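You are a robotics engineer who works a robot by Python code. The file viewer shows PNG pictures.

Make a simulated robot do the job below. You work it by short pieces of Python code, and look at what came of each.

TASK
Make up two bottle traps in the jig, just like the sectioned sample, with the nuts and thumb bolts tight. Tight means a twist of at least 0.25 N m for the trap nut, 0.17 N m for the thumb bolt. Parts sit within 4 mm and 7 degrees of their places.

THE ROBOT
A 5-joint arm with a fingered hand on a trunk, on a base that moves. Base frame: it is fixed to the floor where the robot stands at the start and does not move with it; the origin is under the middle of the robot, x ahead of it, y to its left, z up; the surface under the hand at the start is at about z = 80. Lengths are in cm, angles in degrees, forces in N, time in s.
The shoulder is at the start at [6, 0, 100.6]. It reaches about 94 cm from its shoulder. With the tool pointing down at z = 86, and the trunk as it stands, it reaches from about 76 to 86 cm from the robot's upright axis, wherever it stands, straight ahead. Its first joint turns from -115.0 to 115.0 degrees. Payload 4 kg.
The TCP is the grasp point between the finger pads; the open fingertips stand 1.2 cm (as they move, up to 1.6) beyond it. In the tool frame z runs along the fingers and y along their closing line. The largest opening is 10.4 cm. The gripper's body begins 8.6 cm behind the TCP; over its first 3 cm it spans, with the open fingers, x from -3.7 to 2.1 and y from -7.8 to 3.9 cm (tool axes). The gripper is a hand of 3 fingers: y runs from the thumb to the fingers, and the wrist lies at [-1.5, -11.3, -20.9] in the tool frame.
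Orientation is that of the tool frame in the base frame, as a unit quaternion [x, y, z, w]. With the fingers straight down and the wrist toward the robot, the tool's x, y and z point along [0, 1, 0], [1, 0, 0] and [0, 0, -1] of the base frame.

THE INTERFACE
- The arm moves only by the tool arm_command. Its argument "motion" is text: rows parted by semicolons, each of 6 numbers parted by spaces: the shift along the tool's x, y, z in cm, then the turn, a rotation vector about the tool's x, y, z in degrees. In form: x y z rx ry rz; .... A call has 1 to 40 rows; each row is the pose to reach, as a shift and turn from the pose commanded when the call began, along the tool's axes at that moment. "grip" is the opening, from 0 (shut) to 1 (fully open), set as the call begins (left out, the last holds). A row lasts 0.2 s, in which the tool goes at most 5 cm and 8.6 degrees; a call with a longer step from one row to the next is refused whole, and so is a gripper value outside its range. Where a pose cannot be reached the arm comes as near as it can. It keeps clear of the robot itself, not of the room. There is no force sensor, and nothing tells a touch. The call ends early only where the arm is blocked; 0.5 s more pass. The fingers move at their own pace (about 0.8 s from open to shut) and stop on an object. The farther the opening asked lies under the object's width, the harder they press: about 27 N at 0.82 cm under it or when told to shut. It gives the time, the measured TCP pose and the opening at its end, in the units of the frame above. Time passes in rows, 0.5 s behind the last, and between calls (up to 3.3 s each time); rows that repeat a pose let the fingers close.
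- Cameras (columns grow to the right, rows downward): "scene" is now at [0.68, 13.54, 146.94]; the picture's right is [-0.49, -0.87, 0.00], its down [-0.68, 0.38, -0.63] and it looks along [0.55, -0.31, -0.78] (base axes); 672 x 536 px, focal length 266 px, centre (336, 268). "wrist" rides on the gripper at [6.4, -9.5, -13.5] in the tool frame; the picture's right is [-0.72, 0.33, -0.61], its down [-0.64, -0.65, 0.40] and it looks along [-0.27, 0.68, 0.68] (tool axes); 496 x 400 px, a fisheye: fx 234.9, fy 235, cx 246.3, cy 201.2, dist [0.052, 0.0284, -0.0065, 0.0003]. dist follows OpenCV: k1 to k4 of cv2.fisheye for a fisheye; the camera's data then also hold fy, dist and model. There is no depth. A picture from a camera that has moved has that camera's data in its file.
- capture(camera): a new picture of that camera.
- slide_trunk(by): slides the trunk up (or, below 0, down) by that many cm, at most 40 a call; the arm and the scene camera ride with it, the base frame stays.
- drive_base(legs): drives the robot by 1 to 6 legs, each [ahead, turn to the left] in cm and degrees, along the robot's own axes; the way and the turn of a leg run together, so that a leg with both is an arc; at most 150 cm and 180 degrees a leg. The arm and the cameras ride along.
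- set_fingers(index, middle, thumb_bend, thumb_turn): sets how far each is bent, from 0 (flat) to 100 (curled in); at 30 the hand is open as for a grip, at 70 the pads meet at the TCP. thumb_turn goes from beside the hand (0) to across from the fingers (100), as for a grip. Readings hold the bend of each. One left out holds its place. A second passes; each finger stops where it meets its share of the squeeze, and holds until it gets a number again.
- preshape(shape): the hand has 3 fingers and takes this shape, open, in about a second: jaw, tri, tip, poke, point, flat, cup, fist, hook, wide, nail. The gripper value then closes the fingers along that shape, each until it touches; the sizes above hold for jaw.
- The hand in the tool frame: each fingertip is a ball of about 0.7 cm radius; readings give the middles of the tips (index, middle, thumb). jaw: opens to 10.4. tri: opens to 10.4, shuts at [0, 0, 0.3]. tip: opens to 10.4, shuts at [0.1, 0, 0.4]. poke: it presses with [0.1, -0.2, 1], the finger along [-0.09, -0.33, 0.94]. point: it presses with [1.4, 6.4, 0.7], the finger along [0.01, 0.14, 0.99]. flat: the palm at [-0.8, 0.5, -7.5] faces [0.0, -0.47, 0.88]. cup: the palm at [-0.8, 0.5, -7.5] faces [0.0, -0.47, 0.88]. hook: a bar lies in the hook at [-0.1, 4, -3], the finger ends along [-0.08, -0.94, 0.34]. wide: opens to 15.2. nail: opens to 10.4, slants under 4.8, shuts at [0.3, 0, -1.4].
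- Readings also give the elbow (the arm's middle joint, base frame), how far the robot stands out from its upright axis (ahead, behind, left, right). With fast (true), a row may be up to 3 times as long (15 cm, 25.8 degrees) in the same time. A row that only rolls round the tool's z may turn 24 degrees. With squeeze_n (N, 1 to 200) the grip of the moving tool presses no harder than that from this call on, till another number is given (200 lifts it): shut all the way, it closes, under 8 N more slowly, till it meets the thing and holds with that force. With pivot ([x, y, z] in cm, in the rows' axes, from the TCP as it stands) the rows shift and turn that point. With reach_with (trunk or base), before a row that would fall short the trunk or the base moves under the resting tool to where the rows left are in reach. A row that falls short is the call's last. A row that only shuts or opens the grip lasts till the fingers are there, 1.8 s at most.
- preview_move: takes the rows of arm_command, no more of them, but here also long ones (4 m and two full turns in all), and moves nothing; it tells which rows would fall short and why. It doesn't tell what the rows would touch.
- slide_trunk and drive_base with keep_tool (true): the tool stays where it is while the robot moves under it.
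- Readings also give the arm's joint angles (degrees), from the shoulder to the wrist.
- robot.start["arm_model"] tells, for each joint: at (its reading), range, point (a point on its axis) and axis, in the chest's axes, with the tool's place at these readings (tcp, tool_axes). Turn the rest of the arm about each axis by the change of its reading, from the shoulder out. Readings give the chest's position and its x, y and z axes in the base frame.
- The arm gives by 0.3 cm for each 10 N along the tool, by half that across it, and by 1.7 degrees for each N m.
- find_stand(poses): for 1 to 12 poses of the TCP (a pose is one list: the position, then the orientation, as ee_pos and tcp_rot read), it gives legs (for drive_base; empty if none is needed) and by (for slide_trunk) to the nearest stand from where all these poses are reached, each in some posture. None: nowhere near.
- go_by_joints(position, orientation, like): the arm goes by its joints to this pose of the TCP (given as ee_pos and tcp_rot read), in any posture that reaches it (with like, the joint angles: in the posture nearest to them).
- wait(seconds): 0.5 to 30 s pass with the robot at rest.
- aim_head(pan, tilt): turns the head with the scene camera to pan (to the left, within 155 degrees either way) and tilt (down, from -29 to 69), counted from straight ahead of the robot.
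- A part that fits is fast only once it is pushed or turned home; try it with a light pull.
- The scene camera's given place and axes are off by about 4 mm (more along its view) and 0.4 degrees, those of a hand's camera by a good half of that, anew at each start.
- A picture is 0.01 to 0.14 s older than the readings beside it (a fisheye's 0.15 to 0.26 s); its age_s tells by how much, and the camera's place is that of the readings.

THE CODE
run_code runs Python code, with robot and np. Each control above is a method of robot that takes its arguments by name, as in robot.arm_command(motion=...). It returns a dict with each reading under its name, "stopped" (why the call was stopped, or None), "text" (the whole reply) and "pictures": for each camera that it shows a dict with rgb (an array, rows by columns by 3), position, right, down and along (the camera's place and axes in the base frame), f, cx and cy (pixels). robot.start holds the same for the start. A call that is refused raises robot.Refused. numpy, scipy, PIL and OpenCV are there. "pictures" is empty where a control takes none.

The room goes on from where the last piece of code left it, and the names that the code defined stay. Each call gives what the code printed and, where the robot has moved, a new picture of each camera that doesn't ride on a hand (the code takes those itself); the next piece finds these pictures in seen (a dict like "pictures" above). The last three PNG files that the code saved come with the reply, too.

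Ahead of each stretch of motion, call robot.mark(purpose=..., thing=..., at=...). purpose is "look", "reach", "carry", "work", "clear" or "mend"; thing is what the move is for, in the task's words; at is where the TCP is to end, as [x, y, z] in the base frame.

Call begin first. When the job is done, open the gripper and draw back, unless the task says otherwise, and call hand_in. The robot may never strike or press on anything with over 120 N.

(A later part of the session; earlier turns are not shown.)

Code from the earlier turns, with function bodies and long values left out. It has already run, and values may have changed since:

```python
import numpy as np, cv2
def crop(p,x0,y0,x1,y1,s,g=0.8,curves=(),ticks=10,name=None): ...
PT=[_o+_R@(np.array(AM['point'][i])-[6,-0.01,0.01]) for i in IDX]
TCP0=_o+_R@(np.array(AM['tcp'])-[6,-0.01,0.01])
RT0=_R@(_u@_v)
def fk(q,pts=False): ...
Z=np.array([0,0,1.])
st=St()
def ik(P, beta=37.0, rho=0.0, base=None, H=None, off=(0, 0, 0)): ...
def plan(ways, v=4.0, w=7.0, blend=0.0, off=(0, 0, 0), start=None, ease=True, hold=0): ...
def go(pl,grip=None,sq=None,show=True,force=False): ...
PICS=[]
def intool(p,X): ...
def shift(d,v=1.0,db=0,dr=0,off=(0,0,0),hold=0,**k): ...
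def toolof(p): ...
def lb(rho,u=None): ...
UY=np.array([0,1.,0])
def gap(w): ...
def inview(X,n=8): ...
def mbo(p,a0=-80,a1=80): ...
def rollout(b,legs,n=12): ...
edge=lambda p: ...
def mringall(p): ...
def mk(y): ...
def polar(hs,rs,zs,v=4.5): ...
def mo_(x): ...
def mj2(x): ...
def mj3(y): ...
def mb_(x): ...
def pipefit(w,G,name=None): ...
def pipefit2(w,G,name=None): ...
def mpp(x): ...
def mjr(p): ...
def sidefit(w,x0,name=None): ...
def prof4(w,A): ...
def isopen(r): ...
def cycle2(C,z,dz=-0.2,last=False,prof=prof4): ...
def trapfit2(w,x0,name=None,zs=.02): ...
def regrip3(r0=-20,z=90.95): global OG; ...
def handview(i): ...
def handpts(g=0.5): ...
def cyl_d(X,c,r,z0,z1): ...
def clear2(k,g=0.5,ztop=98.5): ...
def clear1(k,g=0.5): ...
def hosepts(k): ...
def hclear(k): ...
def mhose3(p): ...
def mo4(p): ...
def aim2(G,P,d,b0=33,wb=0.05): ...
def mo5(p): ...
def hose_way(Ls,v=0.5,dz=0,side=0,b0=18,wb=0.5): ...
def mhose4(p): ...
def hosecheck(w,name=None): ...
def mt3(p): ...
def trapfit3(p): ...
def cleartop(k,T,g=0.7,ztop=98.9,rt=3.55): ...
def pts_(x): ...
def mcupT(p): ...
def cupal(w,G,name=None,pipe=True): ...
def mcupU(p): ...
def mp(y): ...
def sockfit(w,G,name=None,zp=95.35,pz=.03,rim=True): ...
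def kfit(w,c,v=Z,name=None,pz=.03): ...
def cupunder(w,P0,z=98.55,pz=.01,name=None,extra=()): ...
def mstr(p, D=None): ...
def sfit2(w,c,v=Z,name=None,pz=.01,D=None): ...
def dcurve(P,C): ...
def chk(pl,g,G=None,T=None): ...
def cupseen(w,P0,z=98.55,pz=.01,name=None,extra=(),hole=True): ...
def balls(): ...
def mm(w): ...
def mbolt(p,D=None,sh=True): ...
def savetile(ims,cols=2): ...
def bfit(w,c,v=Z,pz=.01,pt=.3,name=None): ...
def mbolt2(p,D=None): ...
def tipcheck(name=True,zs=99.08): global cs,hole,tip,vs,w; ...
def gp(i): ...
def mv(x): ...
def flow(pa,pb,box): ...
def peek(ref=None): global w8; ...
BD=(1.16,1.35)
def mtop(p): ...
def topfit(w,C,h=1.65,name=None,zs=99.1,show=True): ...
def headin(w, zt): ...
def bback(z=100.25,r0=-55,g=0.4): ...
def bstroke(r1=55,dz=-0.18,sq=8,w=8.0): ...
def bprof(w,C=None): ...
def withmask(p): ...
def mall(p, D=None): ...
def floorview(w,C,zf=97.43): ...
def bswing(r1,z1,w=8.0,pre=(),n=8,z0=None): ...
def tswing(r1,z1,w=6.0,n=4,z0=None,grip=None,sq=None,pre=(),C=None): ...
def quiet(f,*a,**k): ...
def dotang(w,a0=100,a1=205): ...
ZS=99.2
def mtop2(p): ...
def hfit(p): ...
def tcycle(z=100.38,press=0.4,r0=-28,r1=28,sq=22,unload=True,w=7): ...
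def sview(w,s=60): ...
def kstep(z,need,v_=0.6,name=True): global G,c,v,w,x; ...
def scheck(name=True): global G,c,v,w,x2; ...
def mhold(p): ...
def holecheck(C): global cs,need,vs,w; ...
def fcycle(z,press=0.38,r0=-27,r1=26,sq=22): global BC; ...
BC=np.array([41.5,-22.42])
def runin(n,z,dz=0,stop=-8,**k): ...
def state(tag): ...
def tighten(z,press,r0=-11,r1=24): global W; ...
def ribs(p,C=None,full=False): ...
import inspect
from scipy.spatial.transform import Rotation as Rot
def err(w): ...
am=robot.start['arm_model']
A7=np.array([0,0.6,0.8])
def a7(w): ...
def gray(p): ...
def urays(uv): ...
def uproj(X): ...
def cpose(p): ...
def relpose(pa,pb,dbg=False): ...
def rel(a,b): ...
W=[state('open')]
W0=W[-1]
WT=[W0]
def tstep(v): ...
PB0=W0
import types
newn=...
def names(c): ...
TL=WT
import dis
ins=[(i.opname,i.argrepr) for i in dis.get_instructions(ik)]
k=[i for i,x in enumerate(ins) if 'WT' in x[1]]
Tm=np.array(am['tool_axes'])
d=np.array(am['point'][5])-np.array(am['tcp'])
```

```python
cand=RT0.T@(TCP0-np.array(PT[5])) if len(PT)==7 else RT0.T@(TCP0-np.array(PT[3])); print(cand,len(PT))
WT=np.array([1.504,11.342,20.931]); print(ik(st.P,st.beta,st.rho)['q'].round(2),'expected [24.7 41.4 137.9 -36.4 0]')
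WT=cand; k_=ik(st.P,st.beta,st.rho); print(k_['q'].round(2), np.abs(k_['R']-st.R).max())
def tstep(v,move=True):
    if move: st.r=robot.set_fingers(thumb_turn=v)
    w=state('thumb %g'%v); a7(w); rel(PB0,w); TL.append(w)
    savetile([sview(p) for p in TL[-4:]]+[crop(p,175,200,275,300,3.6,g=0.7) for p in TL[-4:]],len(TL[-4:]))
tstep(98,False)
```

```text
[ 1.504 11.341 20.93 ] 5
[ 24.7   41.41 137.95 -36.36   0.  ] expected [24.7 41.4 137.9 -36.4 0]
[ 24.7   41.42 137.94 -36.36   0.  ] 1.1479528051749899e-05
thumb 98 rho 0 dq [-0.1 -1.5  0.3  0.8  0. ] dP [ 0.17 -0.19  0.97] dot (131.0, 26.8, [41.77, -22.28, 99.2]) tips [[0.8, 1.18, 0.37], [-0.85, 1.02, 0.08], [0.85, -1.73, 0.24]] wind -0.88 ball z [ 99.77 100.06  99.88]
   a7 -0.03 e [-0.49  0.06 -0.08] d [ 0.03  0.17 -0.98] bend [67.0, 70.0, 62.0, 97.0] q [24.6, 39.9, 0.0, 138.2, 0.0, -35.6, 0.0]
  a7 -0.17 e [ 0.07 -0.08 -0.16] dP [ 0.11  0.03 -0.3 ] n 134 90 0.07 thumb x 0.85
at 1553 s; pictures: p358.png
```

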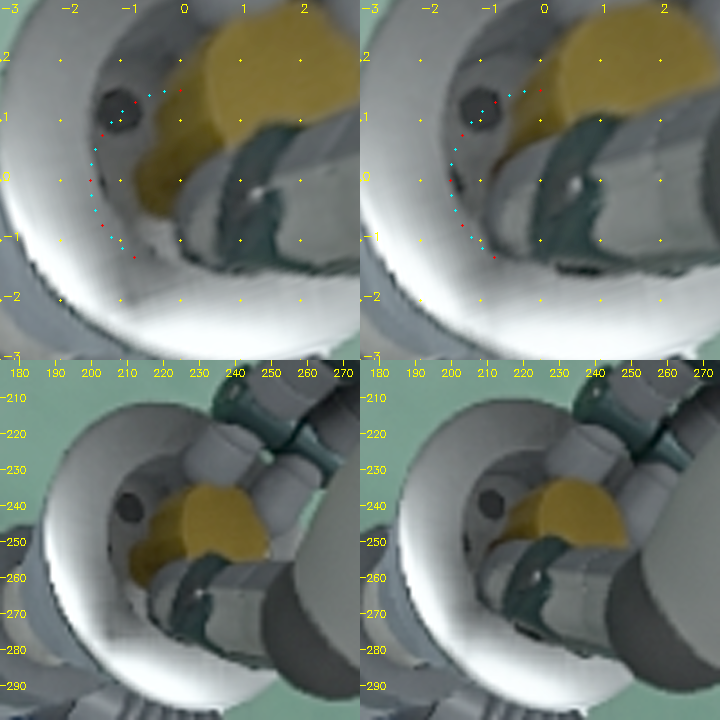

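```python
for i,p in enumerate(PICS[:400]):
    try:
        if p.get('model') is None: continue
        Pt,Rt=toolof(p); P,R=p['cmd'][0],p['cmd'][1]
        e=np.degrees(Rot.from_matrix(R.T@Rt).as_rotvec()); d=Pt-P; t=np.array(p['r']['fingertips'])
        if 35<P[0]<52 and -30<P[1]<5 and P[2]<99 and p['r']['gripper_width']>2.5 and p['r']['gripper_width']<5.2:
            print(i,p['r']['t'],P.round(1),'q7 %5.1f'%(p['r']['joint angles'][6]),'a7 %5.2f'%(e@A7),'d',d.round(1),'w',p['r']['gripper_width'],'tx',t[2,0])
    except Exception as ex: pass
```

```text
w 3.48 tx -0.09
42 96.5 [ 41.5 -22.4  95. ] q7   0.3 a7  0.32 d [ 0.1  0.1 -0. ] w 3.44 tx -0.02
47 109.9 [ 41.6 -22.2  95.7] q7   0.1 a7  0.02 d [ 0.1  0.1 -0. ] w 4.52 tx 0.0
48 111.6 [ 41.5 -22.3  93.3] q7  -2.9 a7 -0.02 d [ 0.  -0.  -0.1] w 4.51 tx 0.0
49 113.0 [ 41.5 -22.3  92. ] q7  -2.8 a7  0.02 d [0.  0.1 0.1] w 4.53 tx 0.07
53 126.6 [ 41.5 -22.5  92.1] q7 -55.0 a7 -0.01 d [ 0.   0.1 -0.1] w 4.88 tx 0.31
55 130.6 [ 41.3 -23.2  91.1] q7  55.1 a7  0.12 d [0.1 0.1 0.2] w 4.72 tx 0.4
56 136.7 [ 41.5 -22.6  92.2] q7 -55.0 a7 -0.02 d [-0.1 -0.1 -0.1] w 4.94 tx 0.1
58 139.1 [ 41.5 -22.6  92.2] q7 -55.0 a7  0.02 d [-0.1 -0.1 -0.1] w 4.87 tx -0.02
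60 141.6 [ 41.5 -22.6  92.2] q7 -55.0 a7  0.07 d [ 0.1 -0.   0. ] w 4.89 tx 0.01
61 145.6 [ 41.3 -23.1  91.4] q7  55.2 a7  0.12 d [-0.2  0.1  0. ] w 4.75 tx -0.04
64 155.9 [ 41.  -22.9  91.5] q7  55.1 a7  0.01 d [-0.1  0.1  0. ] w 4.77 tx -0.14
67 166.0 [ 41.1 -22.9  91.4] q7  55.0 a7 -0.01 d [-0.  0.  0.] w 4.84 tx -0.2
70 176.2 [ 41.1 -22.8  91.4] q7  55.2 a7  0.09 d [-0.   0.1 -0. ] w 4.69 tx -0.23
73 186.4 [ 41.2 -22.9  91.5] q7  55.0 a7 -0.08 d [-0.1  0.1 -0. ] w 4.73 tx -0.35
76 196.7 [ 41.3 -23.1  91.4] q7  55.3 a7  0.22 d [-0.   0.2  0.1] w 4.79 tx -0.24
79 206.8 [ 41.2 -23.1  91.2] q7  55.0 a7 -0.02 d [-0.  -0.   0.1] w 4.83 tx -0.18
82 217.0 [ 41.3 -23.1  91.3] q7  55.0 a7 -0.11 d [-0.   0.1  0. ] w 4.79 tx -0.27
85 226.9 [ 41.2 -22.9  91.2] q7  54.9 a7 -0.10 d [-0.1 -0.   0.1] w 4.74 tx -0.22
89 237.0 [ 41.2 -23.   91.1] q7  55.1 a7  0.05 d [0.1 0.  0.1] w 4.78 tx -0.24
92 247.3 [ 41.2 -22.8  91.1] q7  55.0 a7 -0.10 d [-0.1  0.   0.1] w 4.77 tx -0.42
95 257.3 [ 41.3 -23.   91.1] q7  55.0 a7 -0.17 d [0.1 0.2 0.1] w 4.83 tx -0.37
98 267.7 [ 41.1 -22.9  91.1] q7  55.1 a7 -0.18 d [0.1 0.4 0.2] w 4.49 tx -0.17
102 275.8 [ 41.4 -22.8  91.6] q7 -10.4 a7 -0.56 d [-0.1  0.1 -0.1] w 4.67 tx -0.72
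103 277.3 [ 41.4 -22.7  91.6] q7   4.4 a7 -0.72 d [-0.1  0.1 -0. ] w 4.65 tx -0.91
104 278.7 [ 41.4 -22.7  91.6] q7  19.6 a7 -0.63 d [-0.1  0.2 -0. ] w 4.37 tx -0.4
111 298.6 [ 41.4 -22.2  91.3] q7 -18.1 a7 -0.13 d [-0.   0.  -0.1] w 5.02 tx -0.05
112 298.6 [ 41.4 -22.2  91.3] q7 -18.1 a7 -0.13 d [-0.   0.  -0.1] w 5.02 tx -0.05
114 300.2 [ 41.3 -22.5  91.2] q7  -5.6 a7 -0.81 d [ 0.1  0.3 -0.1] w 4.83 tx -0.4
115 301.5 [ 41.4 -22.5  91.2] q7   5.9 a7 -1.38 d [ 0.   0.3 -0. ] w 4.84 tx -0.45
116 301.5 [ 41.4 -22.5  91.2] q7   5.9 a7 -1.38 d [ 0.   0.3 -0. ] w 4.84 tx -0.45
117 302.6 [ 41.4 -22.5  91.3] q7  13.8 a7 -1.55 d [0.1 0.4 0. ] w 4.98 tx -0.32
126 321.5 [ 40.9 -29.9  86.1] q7  32.9 a7  0.10 d [-0.1 -0.  -0.1] w 2.95 tx -0.22
139 345.2 [ 41.7 -22.4  97.9] q7  -1.0 a7 -0.29 d [-0.1 -0.  -0. ] w 4.5 tx -0.06
140 345.2 [ 41.7 -22.4  97.9] q7  -1.0 a7 -0.29 d [-0.1 -0.  -0. ] w 4.5 tx -0.06
141 346.4 [ 41.6 -21.9  97.3] q7  -1.0 a7 -0.23 d [-0.  -0.1  0.1] w 4.46 tx -0.06
144 352.5 [ 41.5 -22.4  98.8] q7   0.0 a7  0.11 d [ 0.1 -0.   1. ] w 4.49 tx 0.03
146 353.6 [ 41.4 -22.4  98.4] q7   0.0 a7  0.10 d [ 0.1 -0.   1.4] w 4.35 tx 0.03
149 359.1 [ 41.5 -22.3  95.7] q7   0.2 a7  0.17 d [-0.  -0.   0.1] w 4.42 tx -0.02
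150 360.3 [ 41.5 -22.3  96.2] q7   0.1 a7  0.13 d [-0. -0. -0.] w 4.13 tx -0.05
156 366.1 [ 41.8 -22.3  98.7] q7  -4.7 a7 -0.15 d [-0.  0.  0.] w 3.92 tx -0.05
157 366.9 [ 41.8 -22.3  97.4] q7  -4.7 a7 -0.14 d [0.1 0.1 0.5] w 3.83 tx -0.07
158 366.9 [ 41.8 -22.3  97.4] q7  -4.7 a7 -0.14 d [0.1 0.1 0.5] w 3.83 tx -0.07
159 367.9 [ 42.  -22.3  98.2] q7  -4.8 a7 -0.19 d [0.1 0.  0.1] w 3.79 tx -0.03
160 369.3 [ 42.4 -22.5  97.6] q7  -4.8 a7 -0.30 d [0.  0.1 0.3] w 3.79 tx -0.03
165 375.7 [ 41.5 -22.1  98.8] q7  -7.9 a7  0.15 d [-0.  -0.   0.1] w 3.8 tx -0.06
166 377.4 [ 41.6 -22.   97.5] q7  -7.9 a7  0.21 d [ 0.  -0.1  0.5] w 3.77 tx -0.06
167 379.3 [ 41.6 -21.8  97.5] q7  -8.1 a7 -0.05 d [-0.   0.   0.5] w 3.7 tx -0.01
168 380.6 [ 41.6 -22.1  98.2] q7  -9.2 a7  0.22 d [-0.  -0.   0.2] w 3.7 tx -0.01
169 381.2 [ 41.7 -22.1  98.5] q7  -9.2 a7  0.17 d [0.  0.  0.1] w 3.67 tx -0.01
170 382.5 [ 41.6 -22.1  97.7] q7 -10.9 a7 -0.16 d [0.  0.  0.2] w 3.67 tx -0.01
171 383.8 [ 41.6 -22.1  96.9] q7 -10.9 a7 -0.10 d [0.  0.1 0.2] w 3.71 tx -0.01
172 384.6 [ 41.6 -22.1  95.6] q7 -10.9 a7 -0.12 d [0.1 0.1 0.2] w 3.71 tx -0.01
173 385.5 [ 41.6 -22.1  94.6] q7 -10.9 a7 -0.17 d [0.1 0.1 0.5] w 3.7 tx -0.01
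174 387.1 [ 41.6 -22.1  95.6] q7 -10.9 a7 -0.13 d [ 0.1 -0.   0.1] w 3.67 tx -0.01
175 389.2 [ 41.6 -22.1  94.2] q7 -11.0 a7 -0.13 d [0.1 0.1 0.8] w 3.3 tx -0.02
176 390.6 [ 41.6 -22.1  95.5] q7 -11.0 a7 -0.17 d [ 0.1 -0.   0.1] w 3.35 tx -0.02
186 419.7 [44.5 -2.9 95.6] q7   0.2 a7  0.14 d [ 0.1  0.1 -0. ] w 3.52 tx 0.04
188 421.6 [44.6 -2.6 90.1] q7  -1.3 a7  0.04 d [0.1 0.  0.1] w 3.41 tx 0.1
200 448.6 [44.8 -2.8 96.4] q7   0.1 a7  0.01 d [-0.1  0.  -0. ] w 3.32 tx 0.04
201 450.3 [44.8 -2.8 91.3] q7   0.1 a7  0.05 d [0.  0.  0.1] w 3.32 tx 0.04
204 460.8 [44.9 -2.5 96.6] q7   0.0 a7 -0.13 d [ 0.   0.1 -0.1] w 3.39 tx 0.04
205 462.3 [44.9 -2.5 91.8] q7   0.0 a7 -0.14 d [ 0. -0.  0.] w 3.39 tx 0.04
211 486.3 [44.9 -2.7 97.8] q7   0.0 a7  0.09 d [ 0.1 -0.   0.1] w 4.5 tx -0.08
212 487.5 [44.7 -2.4 95.5] q7   0.0 a7 -0.01 d [-0.  -0.1  0. ] w 4.45 tx 0.12
213 488.8 [44.8 -2.7 95.1] q7  -3.1 a7  0.09 d [-0.  -0.1  0.1] w 4.45 tx 0.12
214 490.0 [45.  -2.8 94.4] q7  -3.2 a7 -0.07 d [-0.  0.  0.] w 4.44 tx -0.14
215 491.3 [45.1 -2.8 92.1] q7  -3.2 a7 -0.06 d [ 0.  -0.   0.1] w 4.43 tx 0.14
217 508.1 [43.8 -3.2 91.4] q7  55.2 a7  0.22 d [0.1 0.1 0.2] w 4.73 tx 0.44
220 518.6 [43.9 -3.4 91.4] q7  55.0 a7 -0.13 d [-0.   0.1  0.2] w 4.78 tx 0.12
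223 529.3 [43.8 -2.9 91.5] q7  55.0 a7 -0.02 d [0.  0.1 0.1] w 4.8 tx -0.12
226 539.8 [43.9 -3.  91.5] q7  55.3 a7  0.29 d [-0.   0.1  0.1] w 4.73 tx -0.12
229 550.1 [43.9 -2.7 91.5] q7  55.1 a7 -0.01 d [-0.1  0.   0.1] w 4.79 tx -0.32
240 629.3 [44.3 -2.8 91.6] q7 -54.9 a7  0.09 d [-0.  -0.1  0.1] w 4.9 tx -0.27
241 631.5 [44.2 -3.1 91.6] q7 -35.1 a7 -0.23 d [-0.   0.1  0. ] w 4.7 tx -0.67
242 633.6 [44.2 -3.  91.6] q7  -5.1 a7 -0.25 d [-0.1  0.1  0.1] w 4.46 tx -0.47
245 640.7 [45.  -3.  91.3] q7 -18.1 a7 -0.19 d [ 0.   0.  -0.1] w 4.65 tx 0.11
246 643.1 [44.6 -2.6 91.1] q7  -5.4 a7 -0.68 d [0.1 0.3 0.1] w 4.05 tx -0.22
247 644.4 [44.7 -2.7 91.1] q7   4.7 a7 -0.35 d [ 0.  0. -0.] w 3.98 tx 0.17
248 645.7 [44.7 -2.7 91. ] q7  14.7 a7 -0.26 d [-0.  0.  0.] w 4.02 tx -0.08
250 651.9 [44.6 -2.6 91.3] q7 -19.8 a7  0.17 d [-0.   0.   0.1] w 4.63 tx 0.03
251 653.3 [44.7 -2.7 91.1] q7 -10.3 a7 -0.48 d [-0.   0.1  0.2] w 4.07 tx -0.4
252 654.7 [44.7 -2.7 91.1] q7  -2.6 a7 -0.85 d [0.  0.2 0.3] w 4.03 tx -0.27
253 656.0 [44.8 -2.7 91.1] q7   5.3 a7 -1.05 d [-0.   0.4  0.1] w 4.01 tx -0.13
254 657.1 [44.8 -2.8 91.1] q7  12.1 a7 -1.37 d [-0.   0.4  0.2] w 3.97 tx -0.11
255 658.1 [44.8 -2.8 91.1] q7  19.1 a7 -1.45 d [0.  0.5 0.2] w 3.97 tx -0.11
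260 670.0 [ 43.  -12.5  85.9] q7  11.4 a7 -0.17 d [-0.   0.1 -0. ] w 2.9 tx -0.6
261 672.5 [ 43.7 -11.8  85.5] q7  15.3 a7 -0.21 d [-0.  0. -0.] w 2.91 tx 0.0
262 674.2 [ 43.3 -12.1  85.8] q7  11.9 a7  0.09 d [-0.  0.  0.] w 2.91 tx 0.0
263 675.8 [ 43.5 -10.8  85.8] q7  13.4 a7 -0.08 d [-0.  0.  0.] w 2.91 tx 0.0
264 677.1 [43.6 -9.8 85.8] q7  14.6 a7  0.02 d [-0.  -0.1 -0. ] w 2.91 tx -0.05
265 678.1 [ 43.5 -10.6  85.8] q7  13.9 a7 -0.23 d [0.1 0.4 0. ] w 2.91 tx 0.06
272 692.6 [44.3 -2.3 97.6] q7 -19.0 a7  0.23 d [-0.1  0.1  0.1] w 4.52 tx 0.09
274 694.3 [43.9 -2.2 98.6] q7 -19.0 a7 -0.03 d [-0.1  0.1  0. ] w 4.51 tx 0.04
275 695.4 [43.9 -1.8 98.3] q7 -17.9 a7  0.00 d [ 0.   0.1 -0. ] w 4.51 tx 0.04
276 696.7 [43.8 -1.8 97.3] q7 -17.9 a7  0.02 d [0.1 0.1 0.1] w 4.51 tx 0.04
277 697.9 [43.8 -1.9 96.7] q7 -18.0 a7 -0.02 d [-0.1  0.1  0.1] w 4.45 tx -0.03
278 698.8 [43.8 -1.9 96.5] q7 -18.0 a7 -0.08 d [0.1 0.  0.2] w 4.42 tx 0.05
279 700.4 [43.9 -1.9 98. ] q7 -18.0 a7 -0.10 d [0.  0.1 0.1] w 4.4 tx 0.05
280 701.2 [43.9 -1.9 98.6] q7 -18.0 a7 -0.05 d [-0.   0.   0.1] w 4.4 tx 0.05
281 702.7 [43.9 -1.9 96.6] q7 -18.1 a7 -0.13 d [0.1 0.  0.1] w 4.31 tx 0.05
at 1553 s; pictures: none, as the robot has not moved
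```

```python
print(BD)
for i in (463,464,465): print(PICS[i]['r']['bend'],PICS[i]['r']['fingertips'],PICS[i]['r']['shape'])
seenb={}
for p in PICS[300:]:
    r=p['r']; t=np.array(r['fingertips'])
    if r['shape']=='tri':
        for j in range(3): seenb.setdefault((j,r['bend'][j]),[]).append(t[j])
for j in range(3):
    for b in sorted(k[1] for k in seenb if k[0]==j):
        if b>=58: print(j,b,len(seenb[(j,b)]),np.mean(seenb[(j,b)],0).round(2))
```

```text
(1.16, 1.35)
[53.0, 54.0, 54.0, 100.0] [[0.79, 2.8, 0.4], [-0.9, 2.85, 0.43], [-0.05, -2.93, 0.25]] tri
[72.0, 72.0, 68.0, 100.0] [[0.86, -0.34, 0.22], [-0.83, -0.07, 0.21], [0.15, -0.31, -0.15]] tri
[72.0, 72.0, 68.0, 100.0] [[0.86, -0.34, 0.22], [-0.83, -0.07, 0.21], [0.15, -0.31, -0.15]] tri
0 60.0 1 [0.83 2.08 0.28]
0 61.0 1 [0.99 1.65 0.6 ]
0 62.0 2 [0.82 1.9  0.29]
0 63.0 6 [0.93 1.48 0.46]
0 64.0 26 [0.9  1.41 0.4 ]
0 65.0 27 [0.94 1.31 0.4 ]
0 66.0 24 [0.91 1.24 0.4 ]
0 67.0 15 [0.94 1.06 0.36]
0 68.0 7 [0.96 1.01 0.34]
0 69.0 5 [0.95 0.95 0.36]
0 70.0 1 [0.83 0.93 0.38]
0 72.0 3 [ 0.86 -0.34  0.22]
1 60.0 1 [-0.71  1.91  0.5 ]
1 62.0 1 [-0.8   1.72  0.37]
1 63.0 2 [-0.94  1.6   0.43]
1 64.0 19 [-0.87  1.54  0.35]
1 65.0 50 [-0.92  1.44  0.32]
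1 66.0 34 [-0.9   1.33  0.3 ]
1 67.0 7 [-0.98  1.25  0.29]
1 69.0 1 [-0.81  0.68  0.43]
1 72.0 3 [-0.83 -0.07  0.21]
2 60.0 2 [ 0.   -2.08  0.27]
2 61.0 10 [ 0.06 -1.83  0.27]
2 62.0 76 [-0.06 -1.75  0.26]
2 63.0 22 [-0.1  -1.59  0.26]
2 64.0 4 [ 0.05 -1.55  0.33]
2 68.0 3 [ 0.15 -0.31 -0.15]
at 1553 s; pictures: none, as the robot has not moved
```

```python
OT=np.array([0,0.15,1.0]); ZT=100.45
def tp(rho,F,C=None,dz=0):
    C=BC if C is None else C
    b=lb(rho,UY); R=ik(np.array([*C,ZT]),b,rho,off=OT)['R']
    g=R@np.diag([.015,.015,.0333])@R.T@np.array([0,0,F]); c=np.array([*C,ZT+dz])-g
    return (*c,b,rho)
print(tp(-18,0),tp(-18,45),tp(0,70))
robot.mark(purpose='reach',thing='thumb bolt of the right trap',at=[41.7,-22.5,101.9])
go(shift((0,0,1.0),v=0.35),show=False); print(st.r['stopped'],np.array(st.r['ee_pos'])-st.P)
c=st.P+st.R@OT
go(plan([(*(c+[0,0,0.6]),st.beta,st.rho,0.25),(*tp(-6,0,dz=0.2),0.6),(*tp(-18,0,dz=0.55),0.6)],off=OT,w=6,v=1),grip=0.33,show=False); print(st.r['stopped'],st.r['fingertips'])
go(shift((0,0,0)),grip=0.02,show=False); W=[state('tripod')]; a7(W[0]); print(st.r['gripper_width'])
c,v,_=quiet(sfit2,W[0],np.array([*BC,ZS]),Z,pz=.3); print(c.round(2),v.round(3),intool(W[0],c+Z*1.33).round(2))
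savetile([crop(W[0],165,200,285,320,5,g=0.7)],1)
```

```text
(np.float64(41.68656560433308), np.float64(-22.491168235910482), np.float64(100.45), 38.390968648231656, -18) (np.float64(41.690847411403546), np.float64(-22.64620718363637), np.float64(98.98182811636423), 38.390968648231656, -18) (np.float64(41.68656560433308), np.float64(-22.491168235910482), np.float64(98.119), 37.0, 0)
None [-0.047 -0.121  0.06 ]
None [[0.78, 2.46, 0.41], [-0.94, 2.52, 0.34], [-0.05, -2.63, 0.29]]
tripod rho -18 dq [ 0.  -0.  -0.3  0.5  0.2] dP [-0.04 -0.07  0.02] dot (149.0, 15.7, [41.55, -22.43, 99.27]) tips [[0.88, 0.63, 0.33], [-0.86, 0.51, 0.25], [0.02, -0.74, 0.33]] wind -0.01 ball z [101.49 101.9  101.66]
   a7 0.16 e [0.26 0.16 0.08] d [-0.05  0.06  0.  ] bend [70.0, 70.0, 69.0, 100.0] q [22.9, 35.6, 0.0, 140.4, 0.0, -34.2, -17.8]
0.21
[ 41.54 -22.43  99.28] [0.001 0.006 1.   ] [ 0.19 -0.05  1.36]
at 1559 s; pictures: scene, p359.png
```

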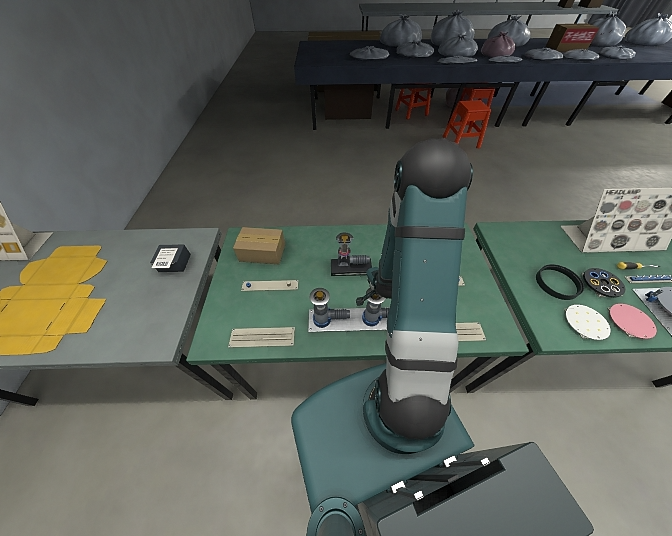

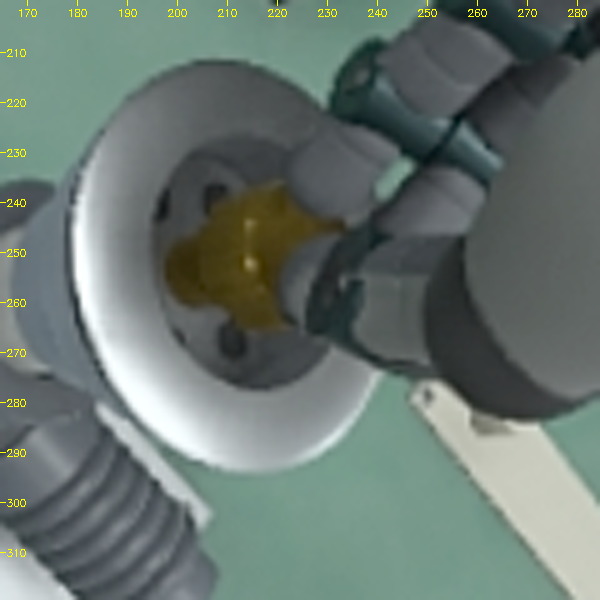

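```python
OT=np.array([0,0.18,1.0])
hc=st.P+st.R@intool(W[0],c+Z*1.33); print(hc.round(2)); BC=0.75*hc[:2]+0.25*BC; ZT=100.5; print(BC)
robot.mark(purpose='work',thing='thumb bolt of the right trap',at=[float(BC[0]),float(BC[1]),101.4])
def tstate(tag):
    w=state(tag); a7(w); Pt,Rt=toolof(w); d=st.R.T@((Pt+np.array(st.r['ee_pos']))/2-st.P)
    print('   force tool',(d/[.015,.015,.03]).round(0),'stopped',st.r['stopped']); W.append(w); return w
def tiles(L): savetile([sview(p) for p in L]+[crop(p,175,205,275,305,3.6,g=0.7) for p in L],len(L))
go(plan([(*tp(-18,0,dz=0.12),0.4),(*tp(-18,45),0.35)],off=OT,w=6,v=1,hold=1),show=False); tstate('45N'); tiles(W)
```

```text
[ 41.49 -22.38 100.61]
[ 41.535 -22.408]
45N rho -18 dq [-0.5 -2.5  0.4  1.4  0.8] dP [0.31 0.36 1.46] dot (106.0, 14.2, [41.5, -22.33, 99.2]) tips [[0.83, 0.28, 0.32], [-0.93, 0.74, 0.4], [-0.12, -0.98, 0.3]] wind 0.07 ball z [100.99 101.25 101.17]
   a7 0.38 e [-0.85  0.25  0.29] d [ 0.01  0.42 -1.47] bend [71.0, 69.0, 70.0, 100.0] q [22.5, 37.2, 0.0, 140.1, 0.0, -36.4, -17.2]
   force tool [  3.  25. -49.] stopped None
at 1561 s; pictures: scene, p360.png
```

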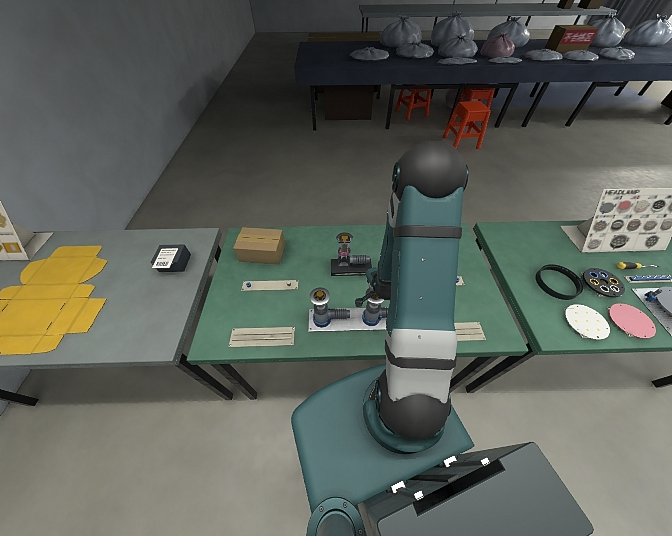

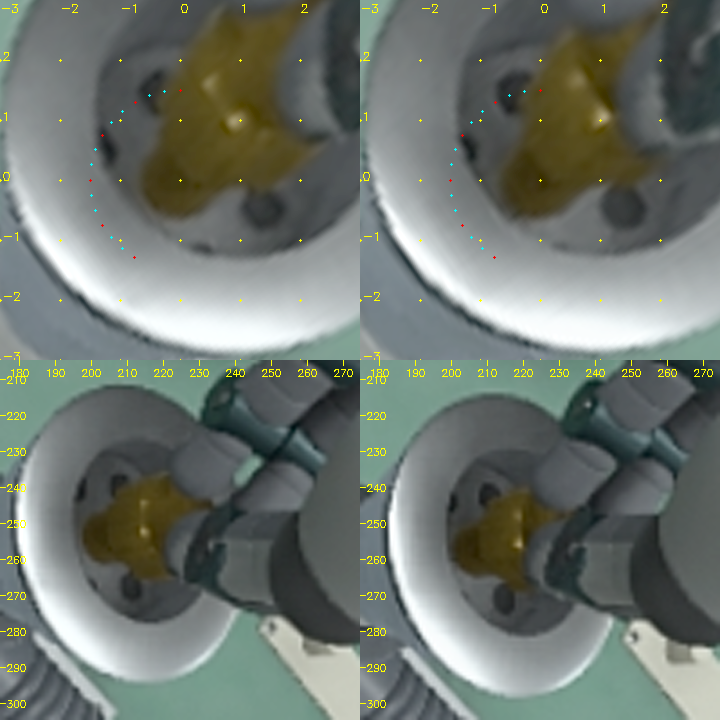

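```python
rel(W[0],W[1])
for p in W:
    c,v,_=quiet(sfit2,p,np.array([*BC,ZS]),Z,pz=.3); print(c.round(2),v.round(3),intool(p,c+Z*1.33).round(2))
savetile([crop(W[0],100,180,300,380,3,g=0.8),crop(W[1],100,180,300,380,3,g=0.8)],2)
```

```text
a7 0.14 e [-1.11 -0.06  0.22] dP [0.34 0.4  1.39] n 49 116 0.11 thumb x -0.12
[ 41.54 -22.42  99.29] [0.002 0.005 1.   ] [ 0.19 -0.05  1.36]
[ 41.5  -22.32  99.2 ] [0.006 0.009 1.   ] [-0.07 -0.29  0.95]
at 1561 s; pictures: p361.png
```

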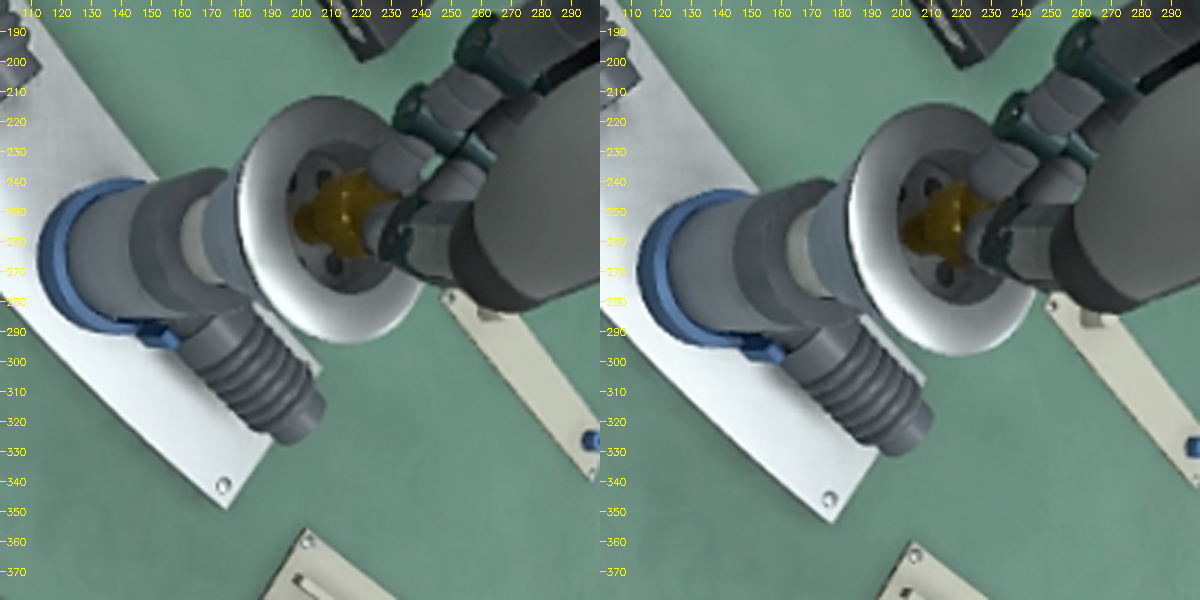

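```python
go(plan([(*tp(-13,55),0.35),(*tp(-9,60),0.35)],off=OT,w=3,v=1,hold=2),show=False); w=tstate('-9')
def headin(p):
    c,v,_=quiet(sfit2,p,np.array([*BC,ZS]),Z,pz=.2); h=intool(p,c+Z*1.33); t=np.array(p['r']['fingertips'])
    Pt,Rt=toolof(p); d=(t-h)@Rt.T
    print('   rim',c.round(2),'v',v.round(3),'head in tool',h.round(2),'tip r',np.hypot(d[:,0],d[:,1]).round(2),'tip az',np.degrees(np.arctan2(d[:,0],-d[:,1])).round(0),'dz',d[:,2].round(2),'holes',dotang(p,85,150)[:2],dotang(p,205,275)[:2])
    return np.hypot(d[:,0],d[:,1])
for p in W: headin(p)
tiles(W)
```

```text
-9 rho -9 dq [-0.4 -2.9  0.5  1.6  0.5] dP [0.33 0.12 1.8 ] dot (106.0, 16.5, [41.56, -22.41, 99.2]) tips [[0.63, 0.44, 0.07], [-0.89, 0.41, 0.14], [-0.2, -0.98, 0.13]] wind 0.07 ball z [101.09 101.16 101.08]
   a7 0.15 e [-0.88  0.17  0.05] d [ 0.1   0.37 -1.72] bend [72.0, 71.0, 68.0, 100.0] q [23.5, 37.6, 0.0, 139.5, 0.0, -35.2, -8.5]
   force tool [  3.  23. -59.] stopped None
   rim [ 41.54 -22.42  99.29] v [0.002 0.006 1.   ] head in tool [ 0.19 -0.05  1.36] tip r [1.11 1.   0.69] tip az [143.  36. -91.] dz [0.88 1.29 1.05] holes (106.0, 11.8) (233.0, 1.8)
   rim [ 41.5  -22.32  99.2 ] v [0.006 0.009 1.   ] head in tool [-0.07 -0.29  0.95] tip r [1.15 1.26 0.71] tip az [152.  55. -94.] dz [0.46 0.72 0.63] holes (106.0, 14.2) (230.0, -0.0)
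   rim [ 41.6  -22.43  99.13] v [ 0.005 -0.008  1.   ] head in tool [-0.2  -0.14  0.77] tip r [1.06 0.83 0.85] tip az [ 141.   34. -100.] dz [0.63 0.7  0.62] holes (106.0, 16.5) (226.0, -0.5)
at 1563 s; pictures: scene, p362.png
```

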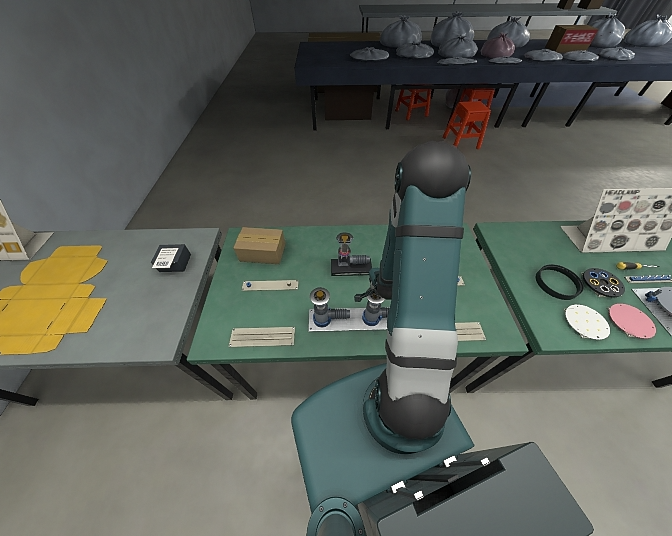

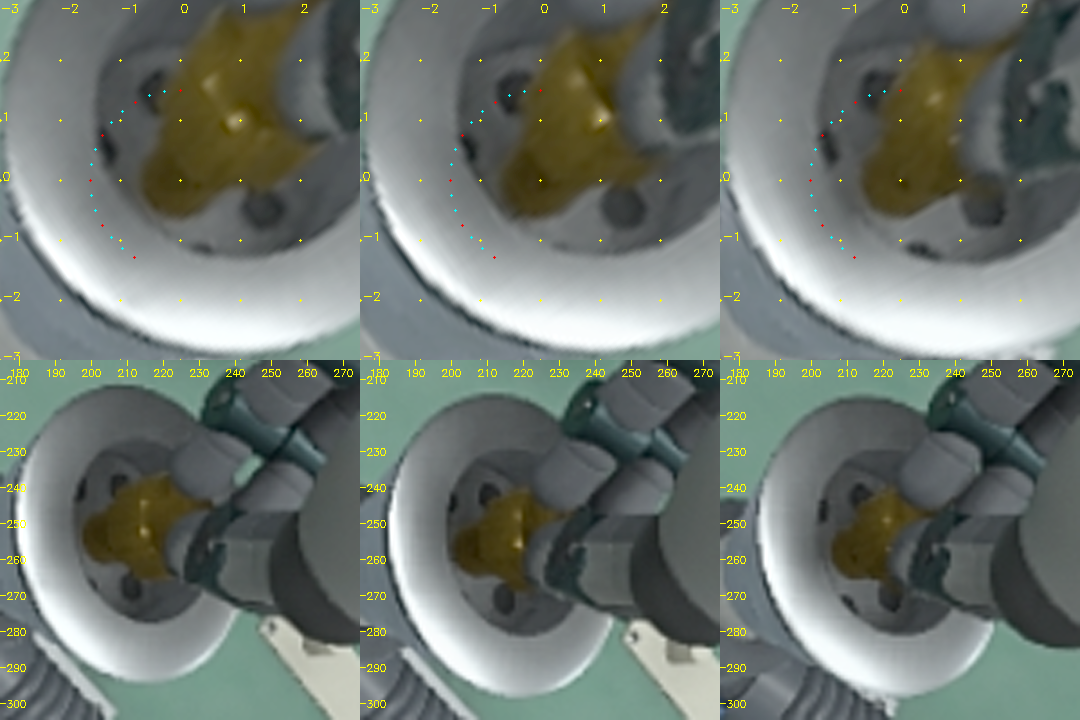

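```python
go(plan([(*tp(-5,67),0.35),(*tp(0,71),0.35)],off=OT,w=3,v=1,hold=2),show=False); w=tstate('0'); headin(w); rel(PB0,w)
tiles(W[-3:])
```

```text
0 rho 0 dq [-0.1 -3.8  0.7  2.5  0. ] dP [0.17 0.18 2.13] dot (106.0, 17.5, [41.59, -22.5, 99.2]) tips [[0.7, 0.32, 0.08], [-0.89, 0.41, 0.14], [-0.25, -0.85, 0.21]] wind 0.15 ball z [101.13 101.07 100.99]
   a7 -0.13 e [-0.73 -0.03 -0.14] d [ 0.09  0.31 -2.07] bend [72.0, 71.0, 68.0, 100.0] q [24.6, 37.7, 0.0, 139.4, 0.0, -34.7, 0.0]
   force tool [ 10.  14. -70.] stopped None
   rim [ 41.59 -22.5   99.2 ] v [ 0.002 -0.008  1.   ] head in tool [-0.16 -0.06  0.68] tip r [0.94 0.87 0.8 ] tip az [142.  18. -98.] dz [0.61 0.55 0.46] holes (106.0, 17.5) (231.0, 5.6)
  a7 -0.31 e [-0.22 -0.06 -0.35] dP [0.17 0.14 1.  ] n 134 90 0.10 thumb x -0.25
at 1565 s; pictures: scene, p363.png
```

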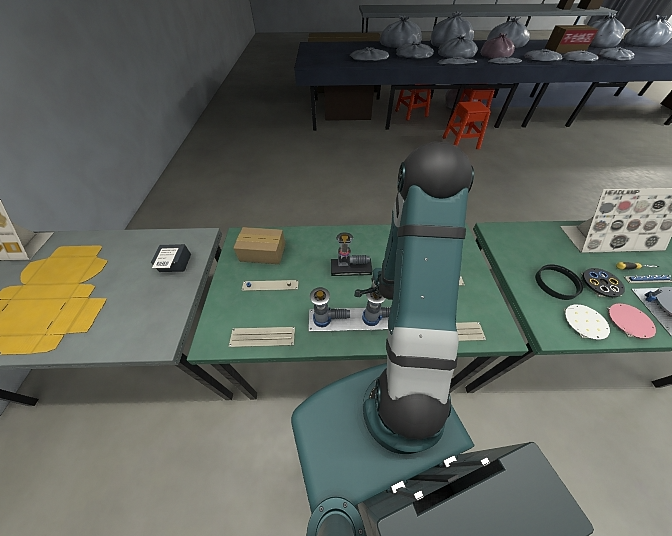

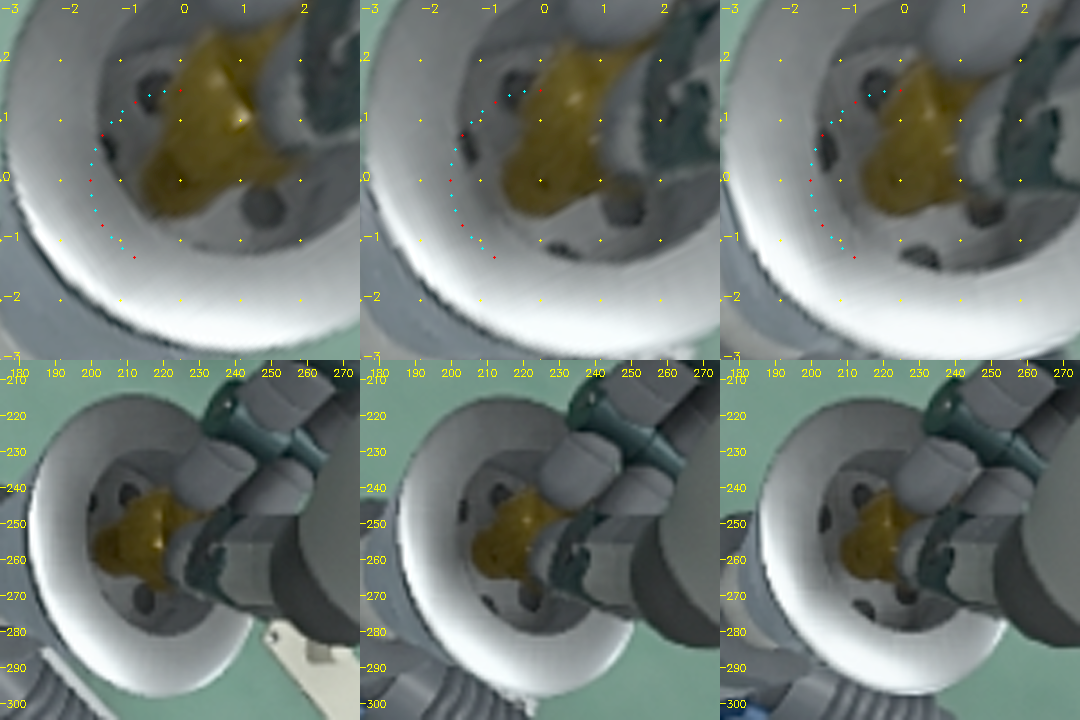

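```python
go(plan([(*tp(5,73),0.35),(*tp(10,73),0.35)],off=OT,w=3,v=1,hold=2),show=False); w=tstate('10'); headin(w); rel(W[-2],w)
tiles(W[-3:])
```

```text
10 rho 10 dq [-0.  -3.7  0.8  2.3 -0.3] dP [-0.05 -0.09  2.13] dot (159.0, 26.1, [41.64, -22.46, 99.2]) tips [[0.7, 0.32, 0.08], [-0.94, 0.16, -0.09], [-0.31, -0.73, 0.23]] wind 0.19 ball z [101.1  101.1  100.83]
   a7 -0.38 e [-0.82 -0.12 -0.39] d [ 0.2   0.22 -2.01] bend [72.0, 72.0, 68.0, 100.0] q [25.4, 38.3, 0.0, 140.0, 0.0, -36.4, 9.7]
   force tool [ 11.   7. -69.] stopped None
   rim [ 41.66 -22.47  99.15] v [0.006 0.008 1.   ] head in tool [-0.1   0.09  0.61] tip r [0.77 0.91 0.86] tip az [140. -19. -96.] dz [0.62 0.61 0.35] holes (106.0, 21.2) (234.0, 6.3)
  a7 -0.16 e [-0.1 -0.  -0.2] dP [ 0.03 -0.18  0.03] n 127 91 0.34 thumb x -0.31
at 1567 s; pictures: scene, p364.png
```

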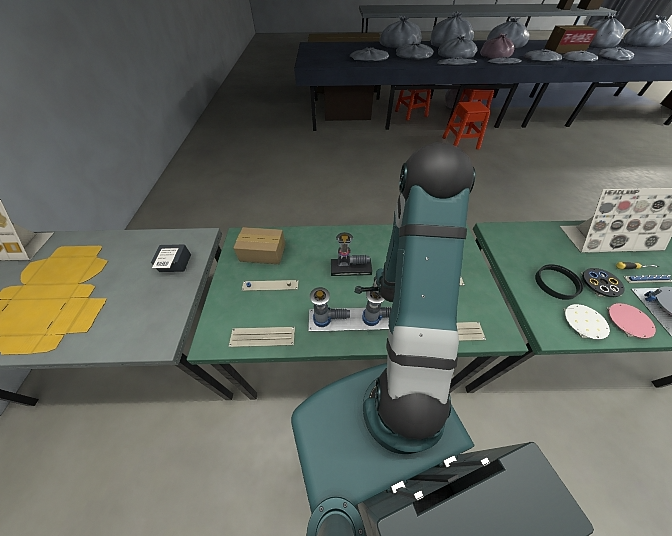

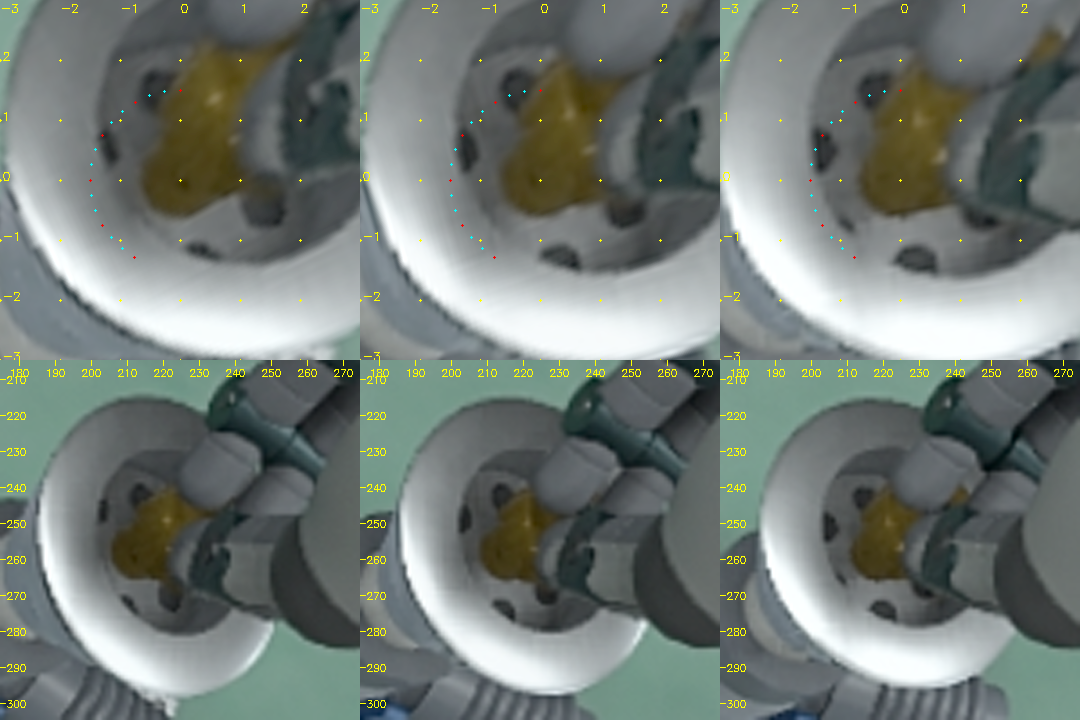

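```python
wb=W[-1]
st.r=robot.set_fingers(index=68,middle=70,thumb_bend=69,thumb_turn=98); w=tstate('drive'); headin(w); rel(wb,w)
tiles(W[-3:])
```

```text
drive rho 10 dq [ 0.1 -4.8  1.2  2.7 -0.3] dP [ 0.48 -0.17  2.35] dot (160.0, 30.9, [41.66, -22.29, 99.2]) tips [[0.82, 0.8, 0.26], [-0.98, 0.38, 0.18], [0.59, -1.16, 0.36]] wind -0.67 ball z [101.34 101.23 101.19]
   a7 -0.31 e [-0.87 -0.05 -0.35] d [ 0.27  0.54 -2.41] bend [70.0, 71.0, 69.0, 98.0] q [25.5, 37.2, 0.0, 140.4, 0.0, -36.0, 9.7]
   force tool [ 18.  35. -79.] stopped the arm was blocked; the commanded pose is now the measured one
   rim [ 41.47 -21.82 100.35] v [ 0.046 -0.065  0.997] head in tool [ 0.49 -0.65 -0.14] tip r [1.5  1.77 0.53] tip az [  81.   13. -130.] dz [-0.34 -0.46 -0.5 ] holes (108.0, 20.8) (230.0, -3.7)
  a7 0.00 e [-0.17  0.04 -0.03] dP [ 0.5  -0.1   0.34] n 157 68 0.07 thumb x 0.59
at 1569 s; pictures: scene, p365.png
```

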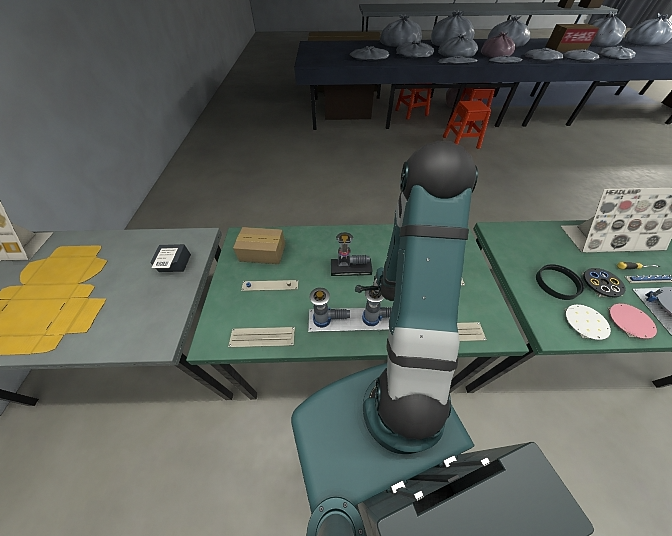

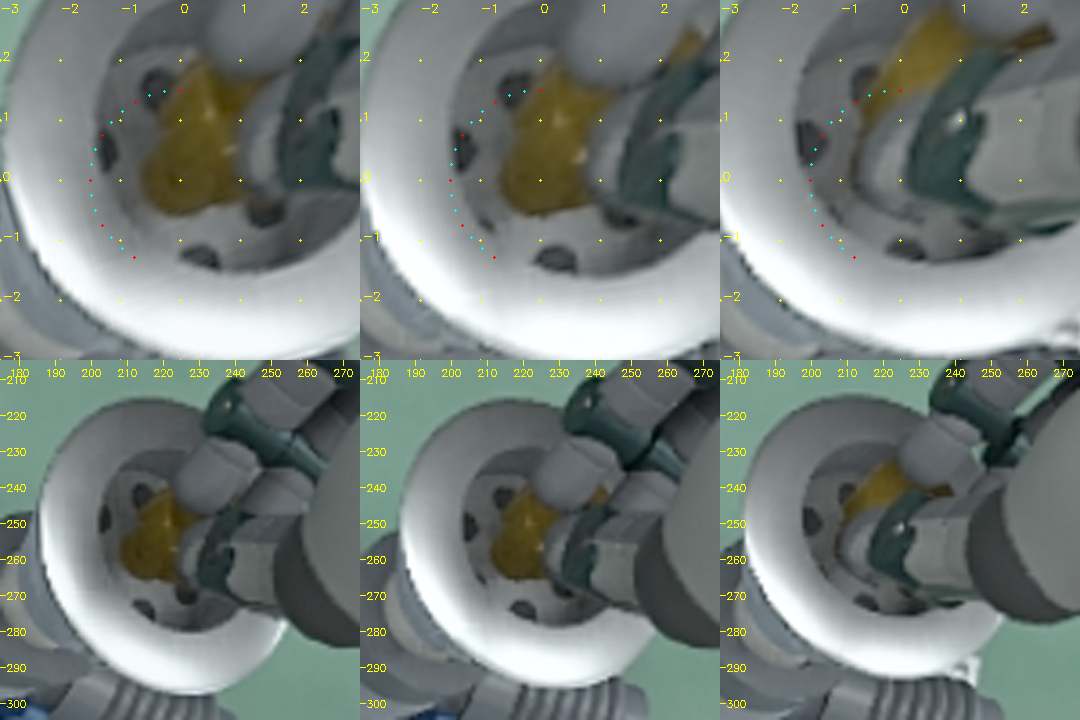

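```python
print(st.r['text'][:300])
Pt,Rt=toolof(W[-1]); Pm=(Pt+np.array(st.r['ee_pos']))/2
e=np.degrees(Rot.from_matrix(st.R.T@Rt).as_rotvec()); print(Pm,e)
from scipy.optimize import minimize
o=minimize(lambda x:Rot.from_matrix(ik(Pm,x[0],x[1])['R'].T@Rt).magnitude()**2*1e4,[st.beta,st.rho],method='Nelder-Mead'); print(o.x,st.beta,st.rho,np.degrees(np.sqrt(o.fun/1e4)))
# the commanded pose is the one measured under load: about 0.3 lower than now
st.P=Pm-np.array([0,0,0.25]); st.beta,st.rho=o.x; st.R=ik(st.P,*o.x)['R']
c=st.P+st.R@OT; print(c)
robot.mark(purpose='mend',thing='thumb bolt of the right trap',at=[41.6,-22.45,101.9])
go(plan([(*(c+[0,0,0.7]),st.beta,st.rho,0.5),(*tp(0,0,dz=0.5),0.5)],off=OT,w=5,v=1),show=False); print(st.r['stopped'],np.array(st.r['ee_pos'])-st.P,st.r['fingertips'],st.r['bend'])
st.r=robot.set_fingers(index=70.5,middle=68.5,thumb_bend=69.5,thumb_turn=100); W=[]; w=tstate('set'); headin(w); rel(PB0,w); tiles(W)
```

```text
t: 1568.4
ee_pos: [41.86, -22.47, 101.43]
tcp_rot: [0.832, 0.552, 0.047, -0.022]
gripper_width: 0.49
shape: fingers
bend: [70.0, 71.0, 69.0, 98.0]
fingertips: [[0.82, 0.8, 0.26], [-0.98, 0.38, 0.18], [0.59, -1.16, 0.36]]
joint angles: [25.5, 37.2, 0.0, 140.4, 0.0, -36.0, 9.7]
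elbow: [24.83, -20.15, 
[ 41.875 -22.488 101.465] [-0.872 -0.055 -0.351]
[38.31   9.654] 37.4224518411208 10.0 0.04053712297962507
[ 42.096 -22.469 100.224]
None [-0.151 -0.027 -0.05 ] [[0.59, 0.98, 0.29], [-0.72, 1.08, 0.52], [0.23, -1.03, 0.26]] [69.0, 66.0, 69.0, 100.0]
set rho 0 dq [-0.1  0.2 -0.1 -0.2  0.3] dP [-0.13  0.06 -0.13] dot (152.0, 19.4, [41.61, -22.42, 99.2]) tips [[0.53, 0.68, 0.39], [-1.09, 0.94, 0.46], [0.03, -0.98, 0.29]] wind -0.31 ball z [101.56 101.48 101.65]
   a7 0.23 e [-0.08  0.18  0.15] d [ 0.07 -0.06  0.06] bend [70.0, 68.0, 69.0, 100.0] q [24.6, 35.5, 0.0, 140.6, 0.0, -33.2, 0.3]
   force tool [ 3. -7.  3.] stopped None
   rim [ 41.57 -22.39  99.29] v [-0.004 -0.016  1.   ] head in tool [-0.05  0.26  1.33] tip r [0.71 1.24 1.25] tip az [ 130.   18. -108.] dz [0.94 0.87 1.04] holes (106.0, 15.5) (240.0, 3.5)
  a7 0.03 e [ 0.62  0.17 -0.1 ] dP [-0.14  0.14 -1.2 ] n 134 90 0.14 thumb x 0.03
at 1572 s; pictures: scene, p366.png
```

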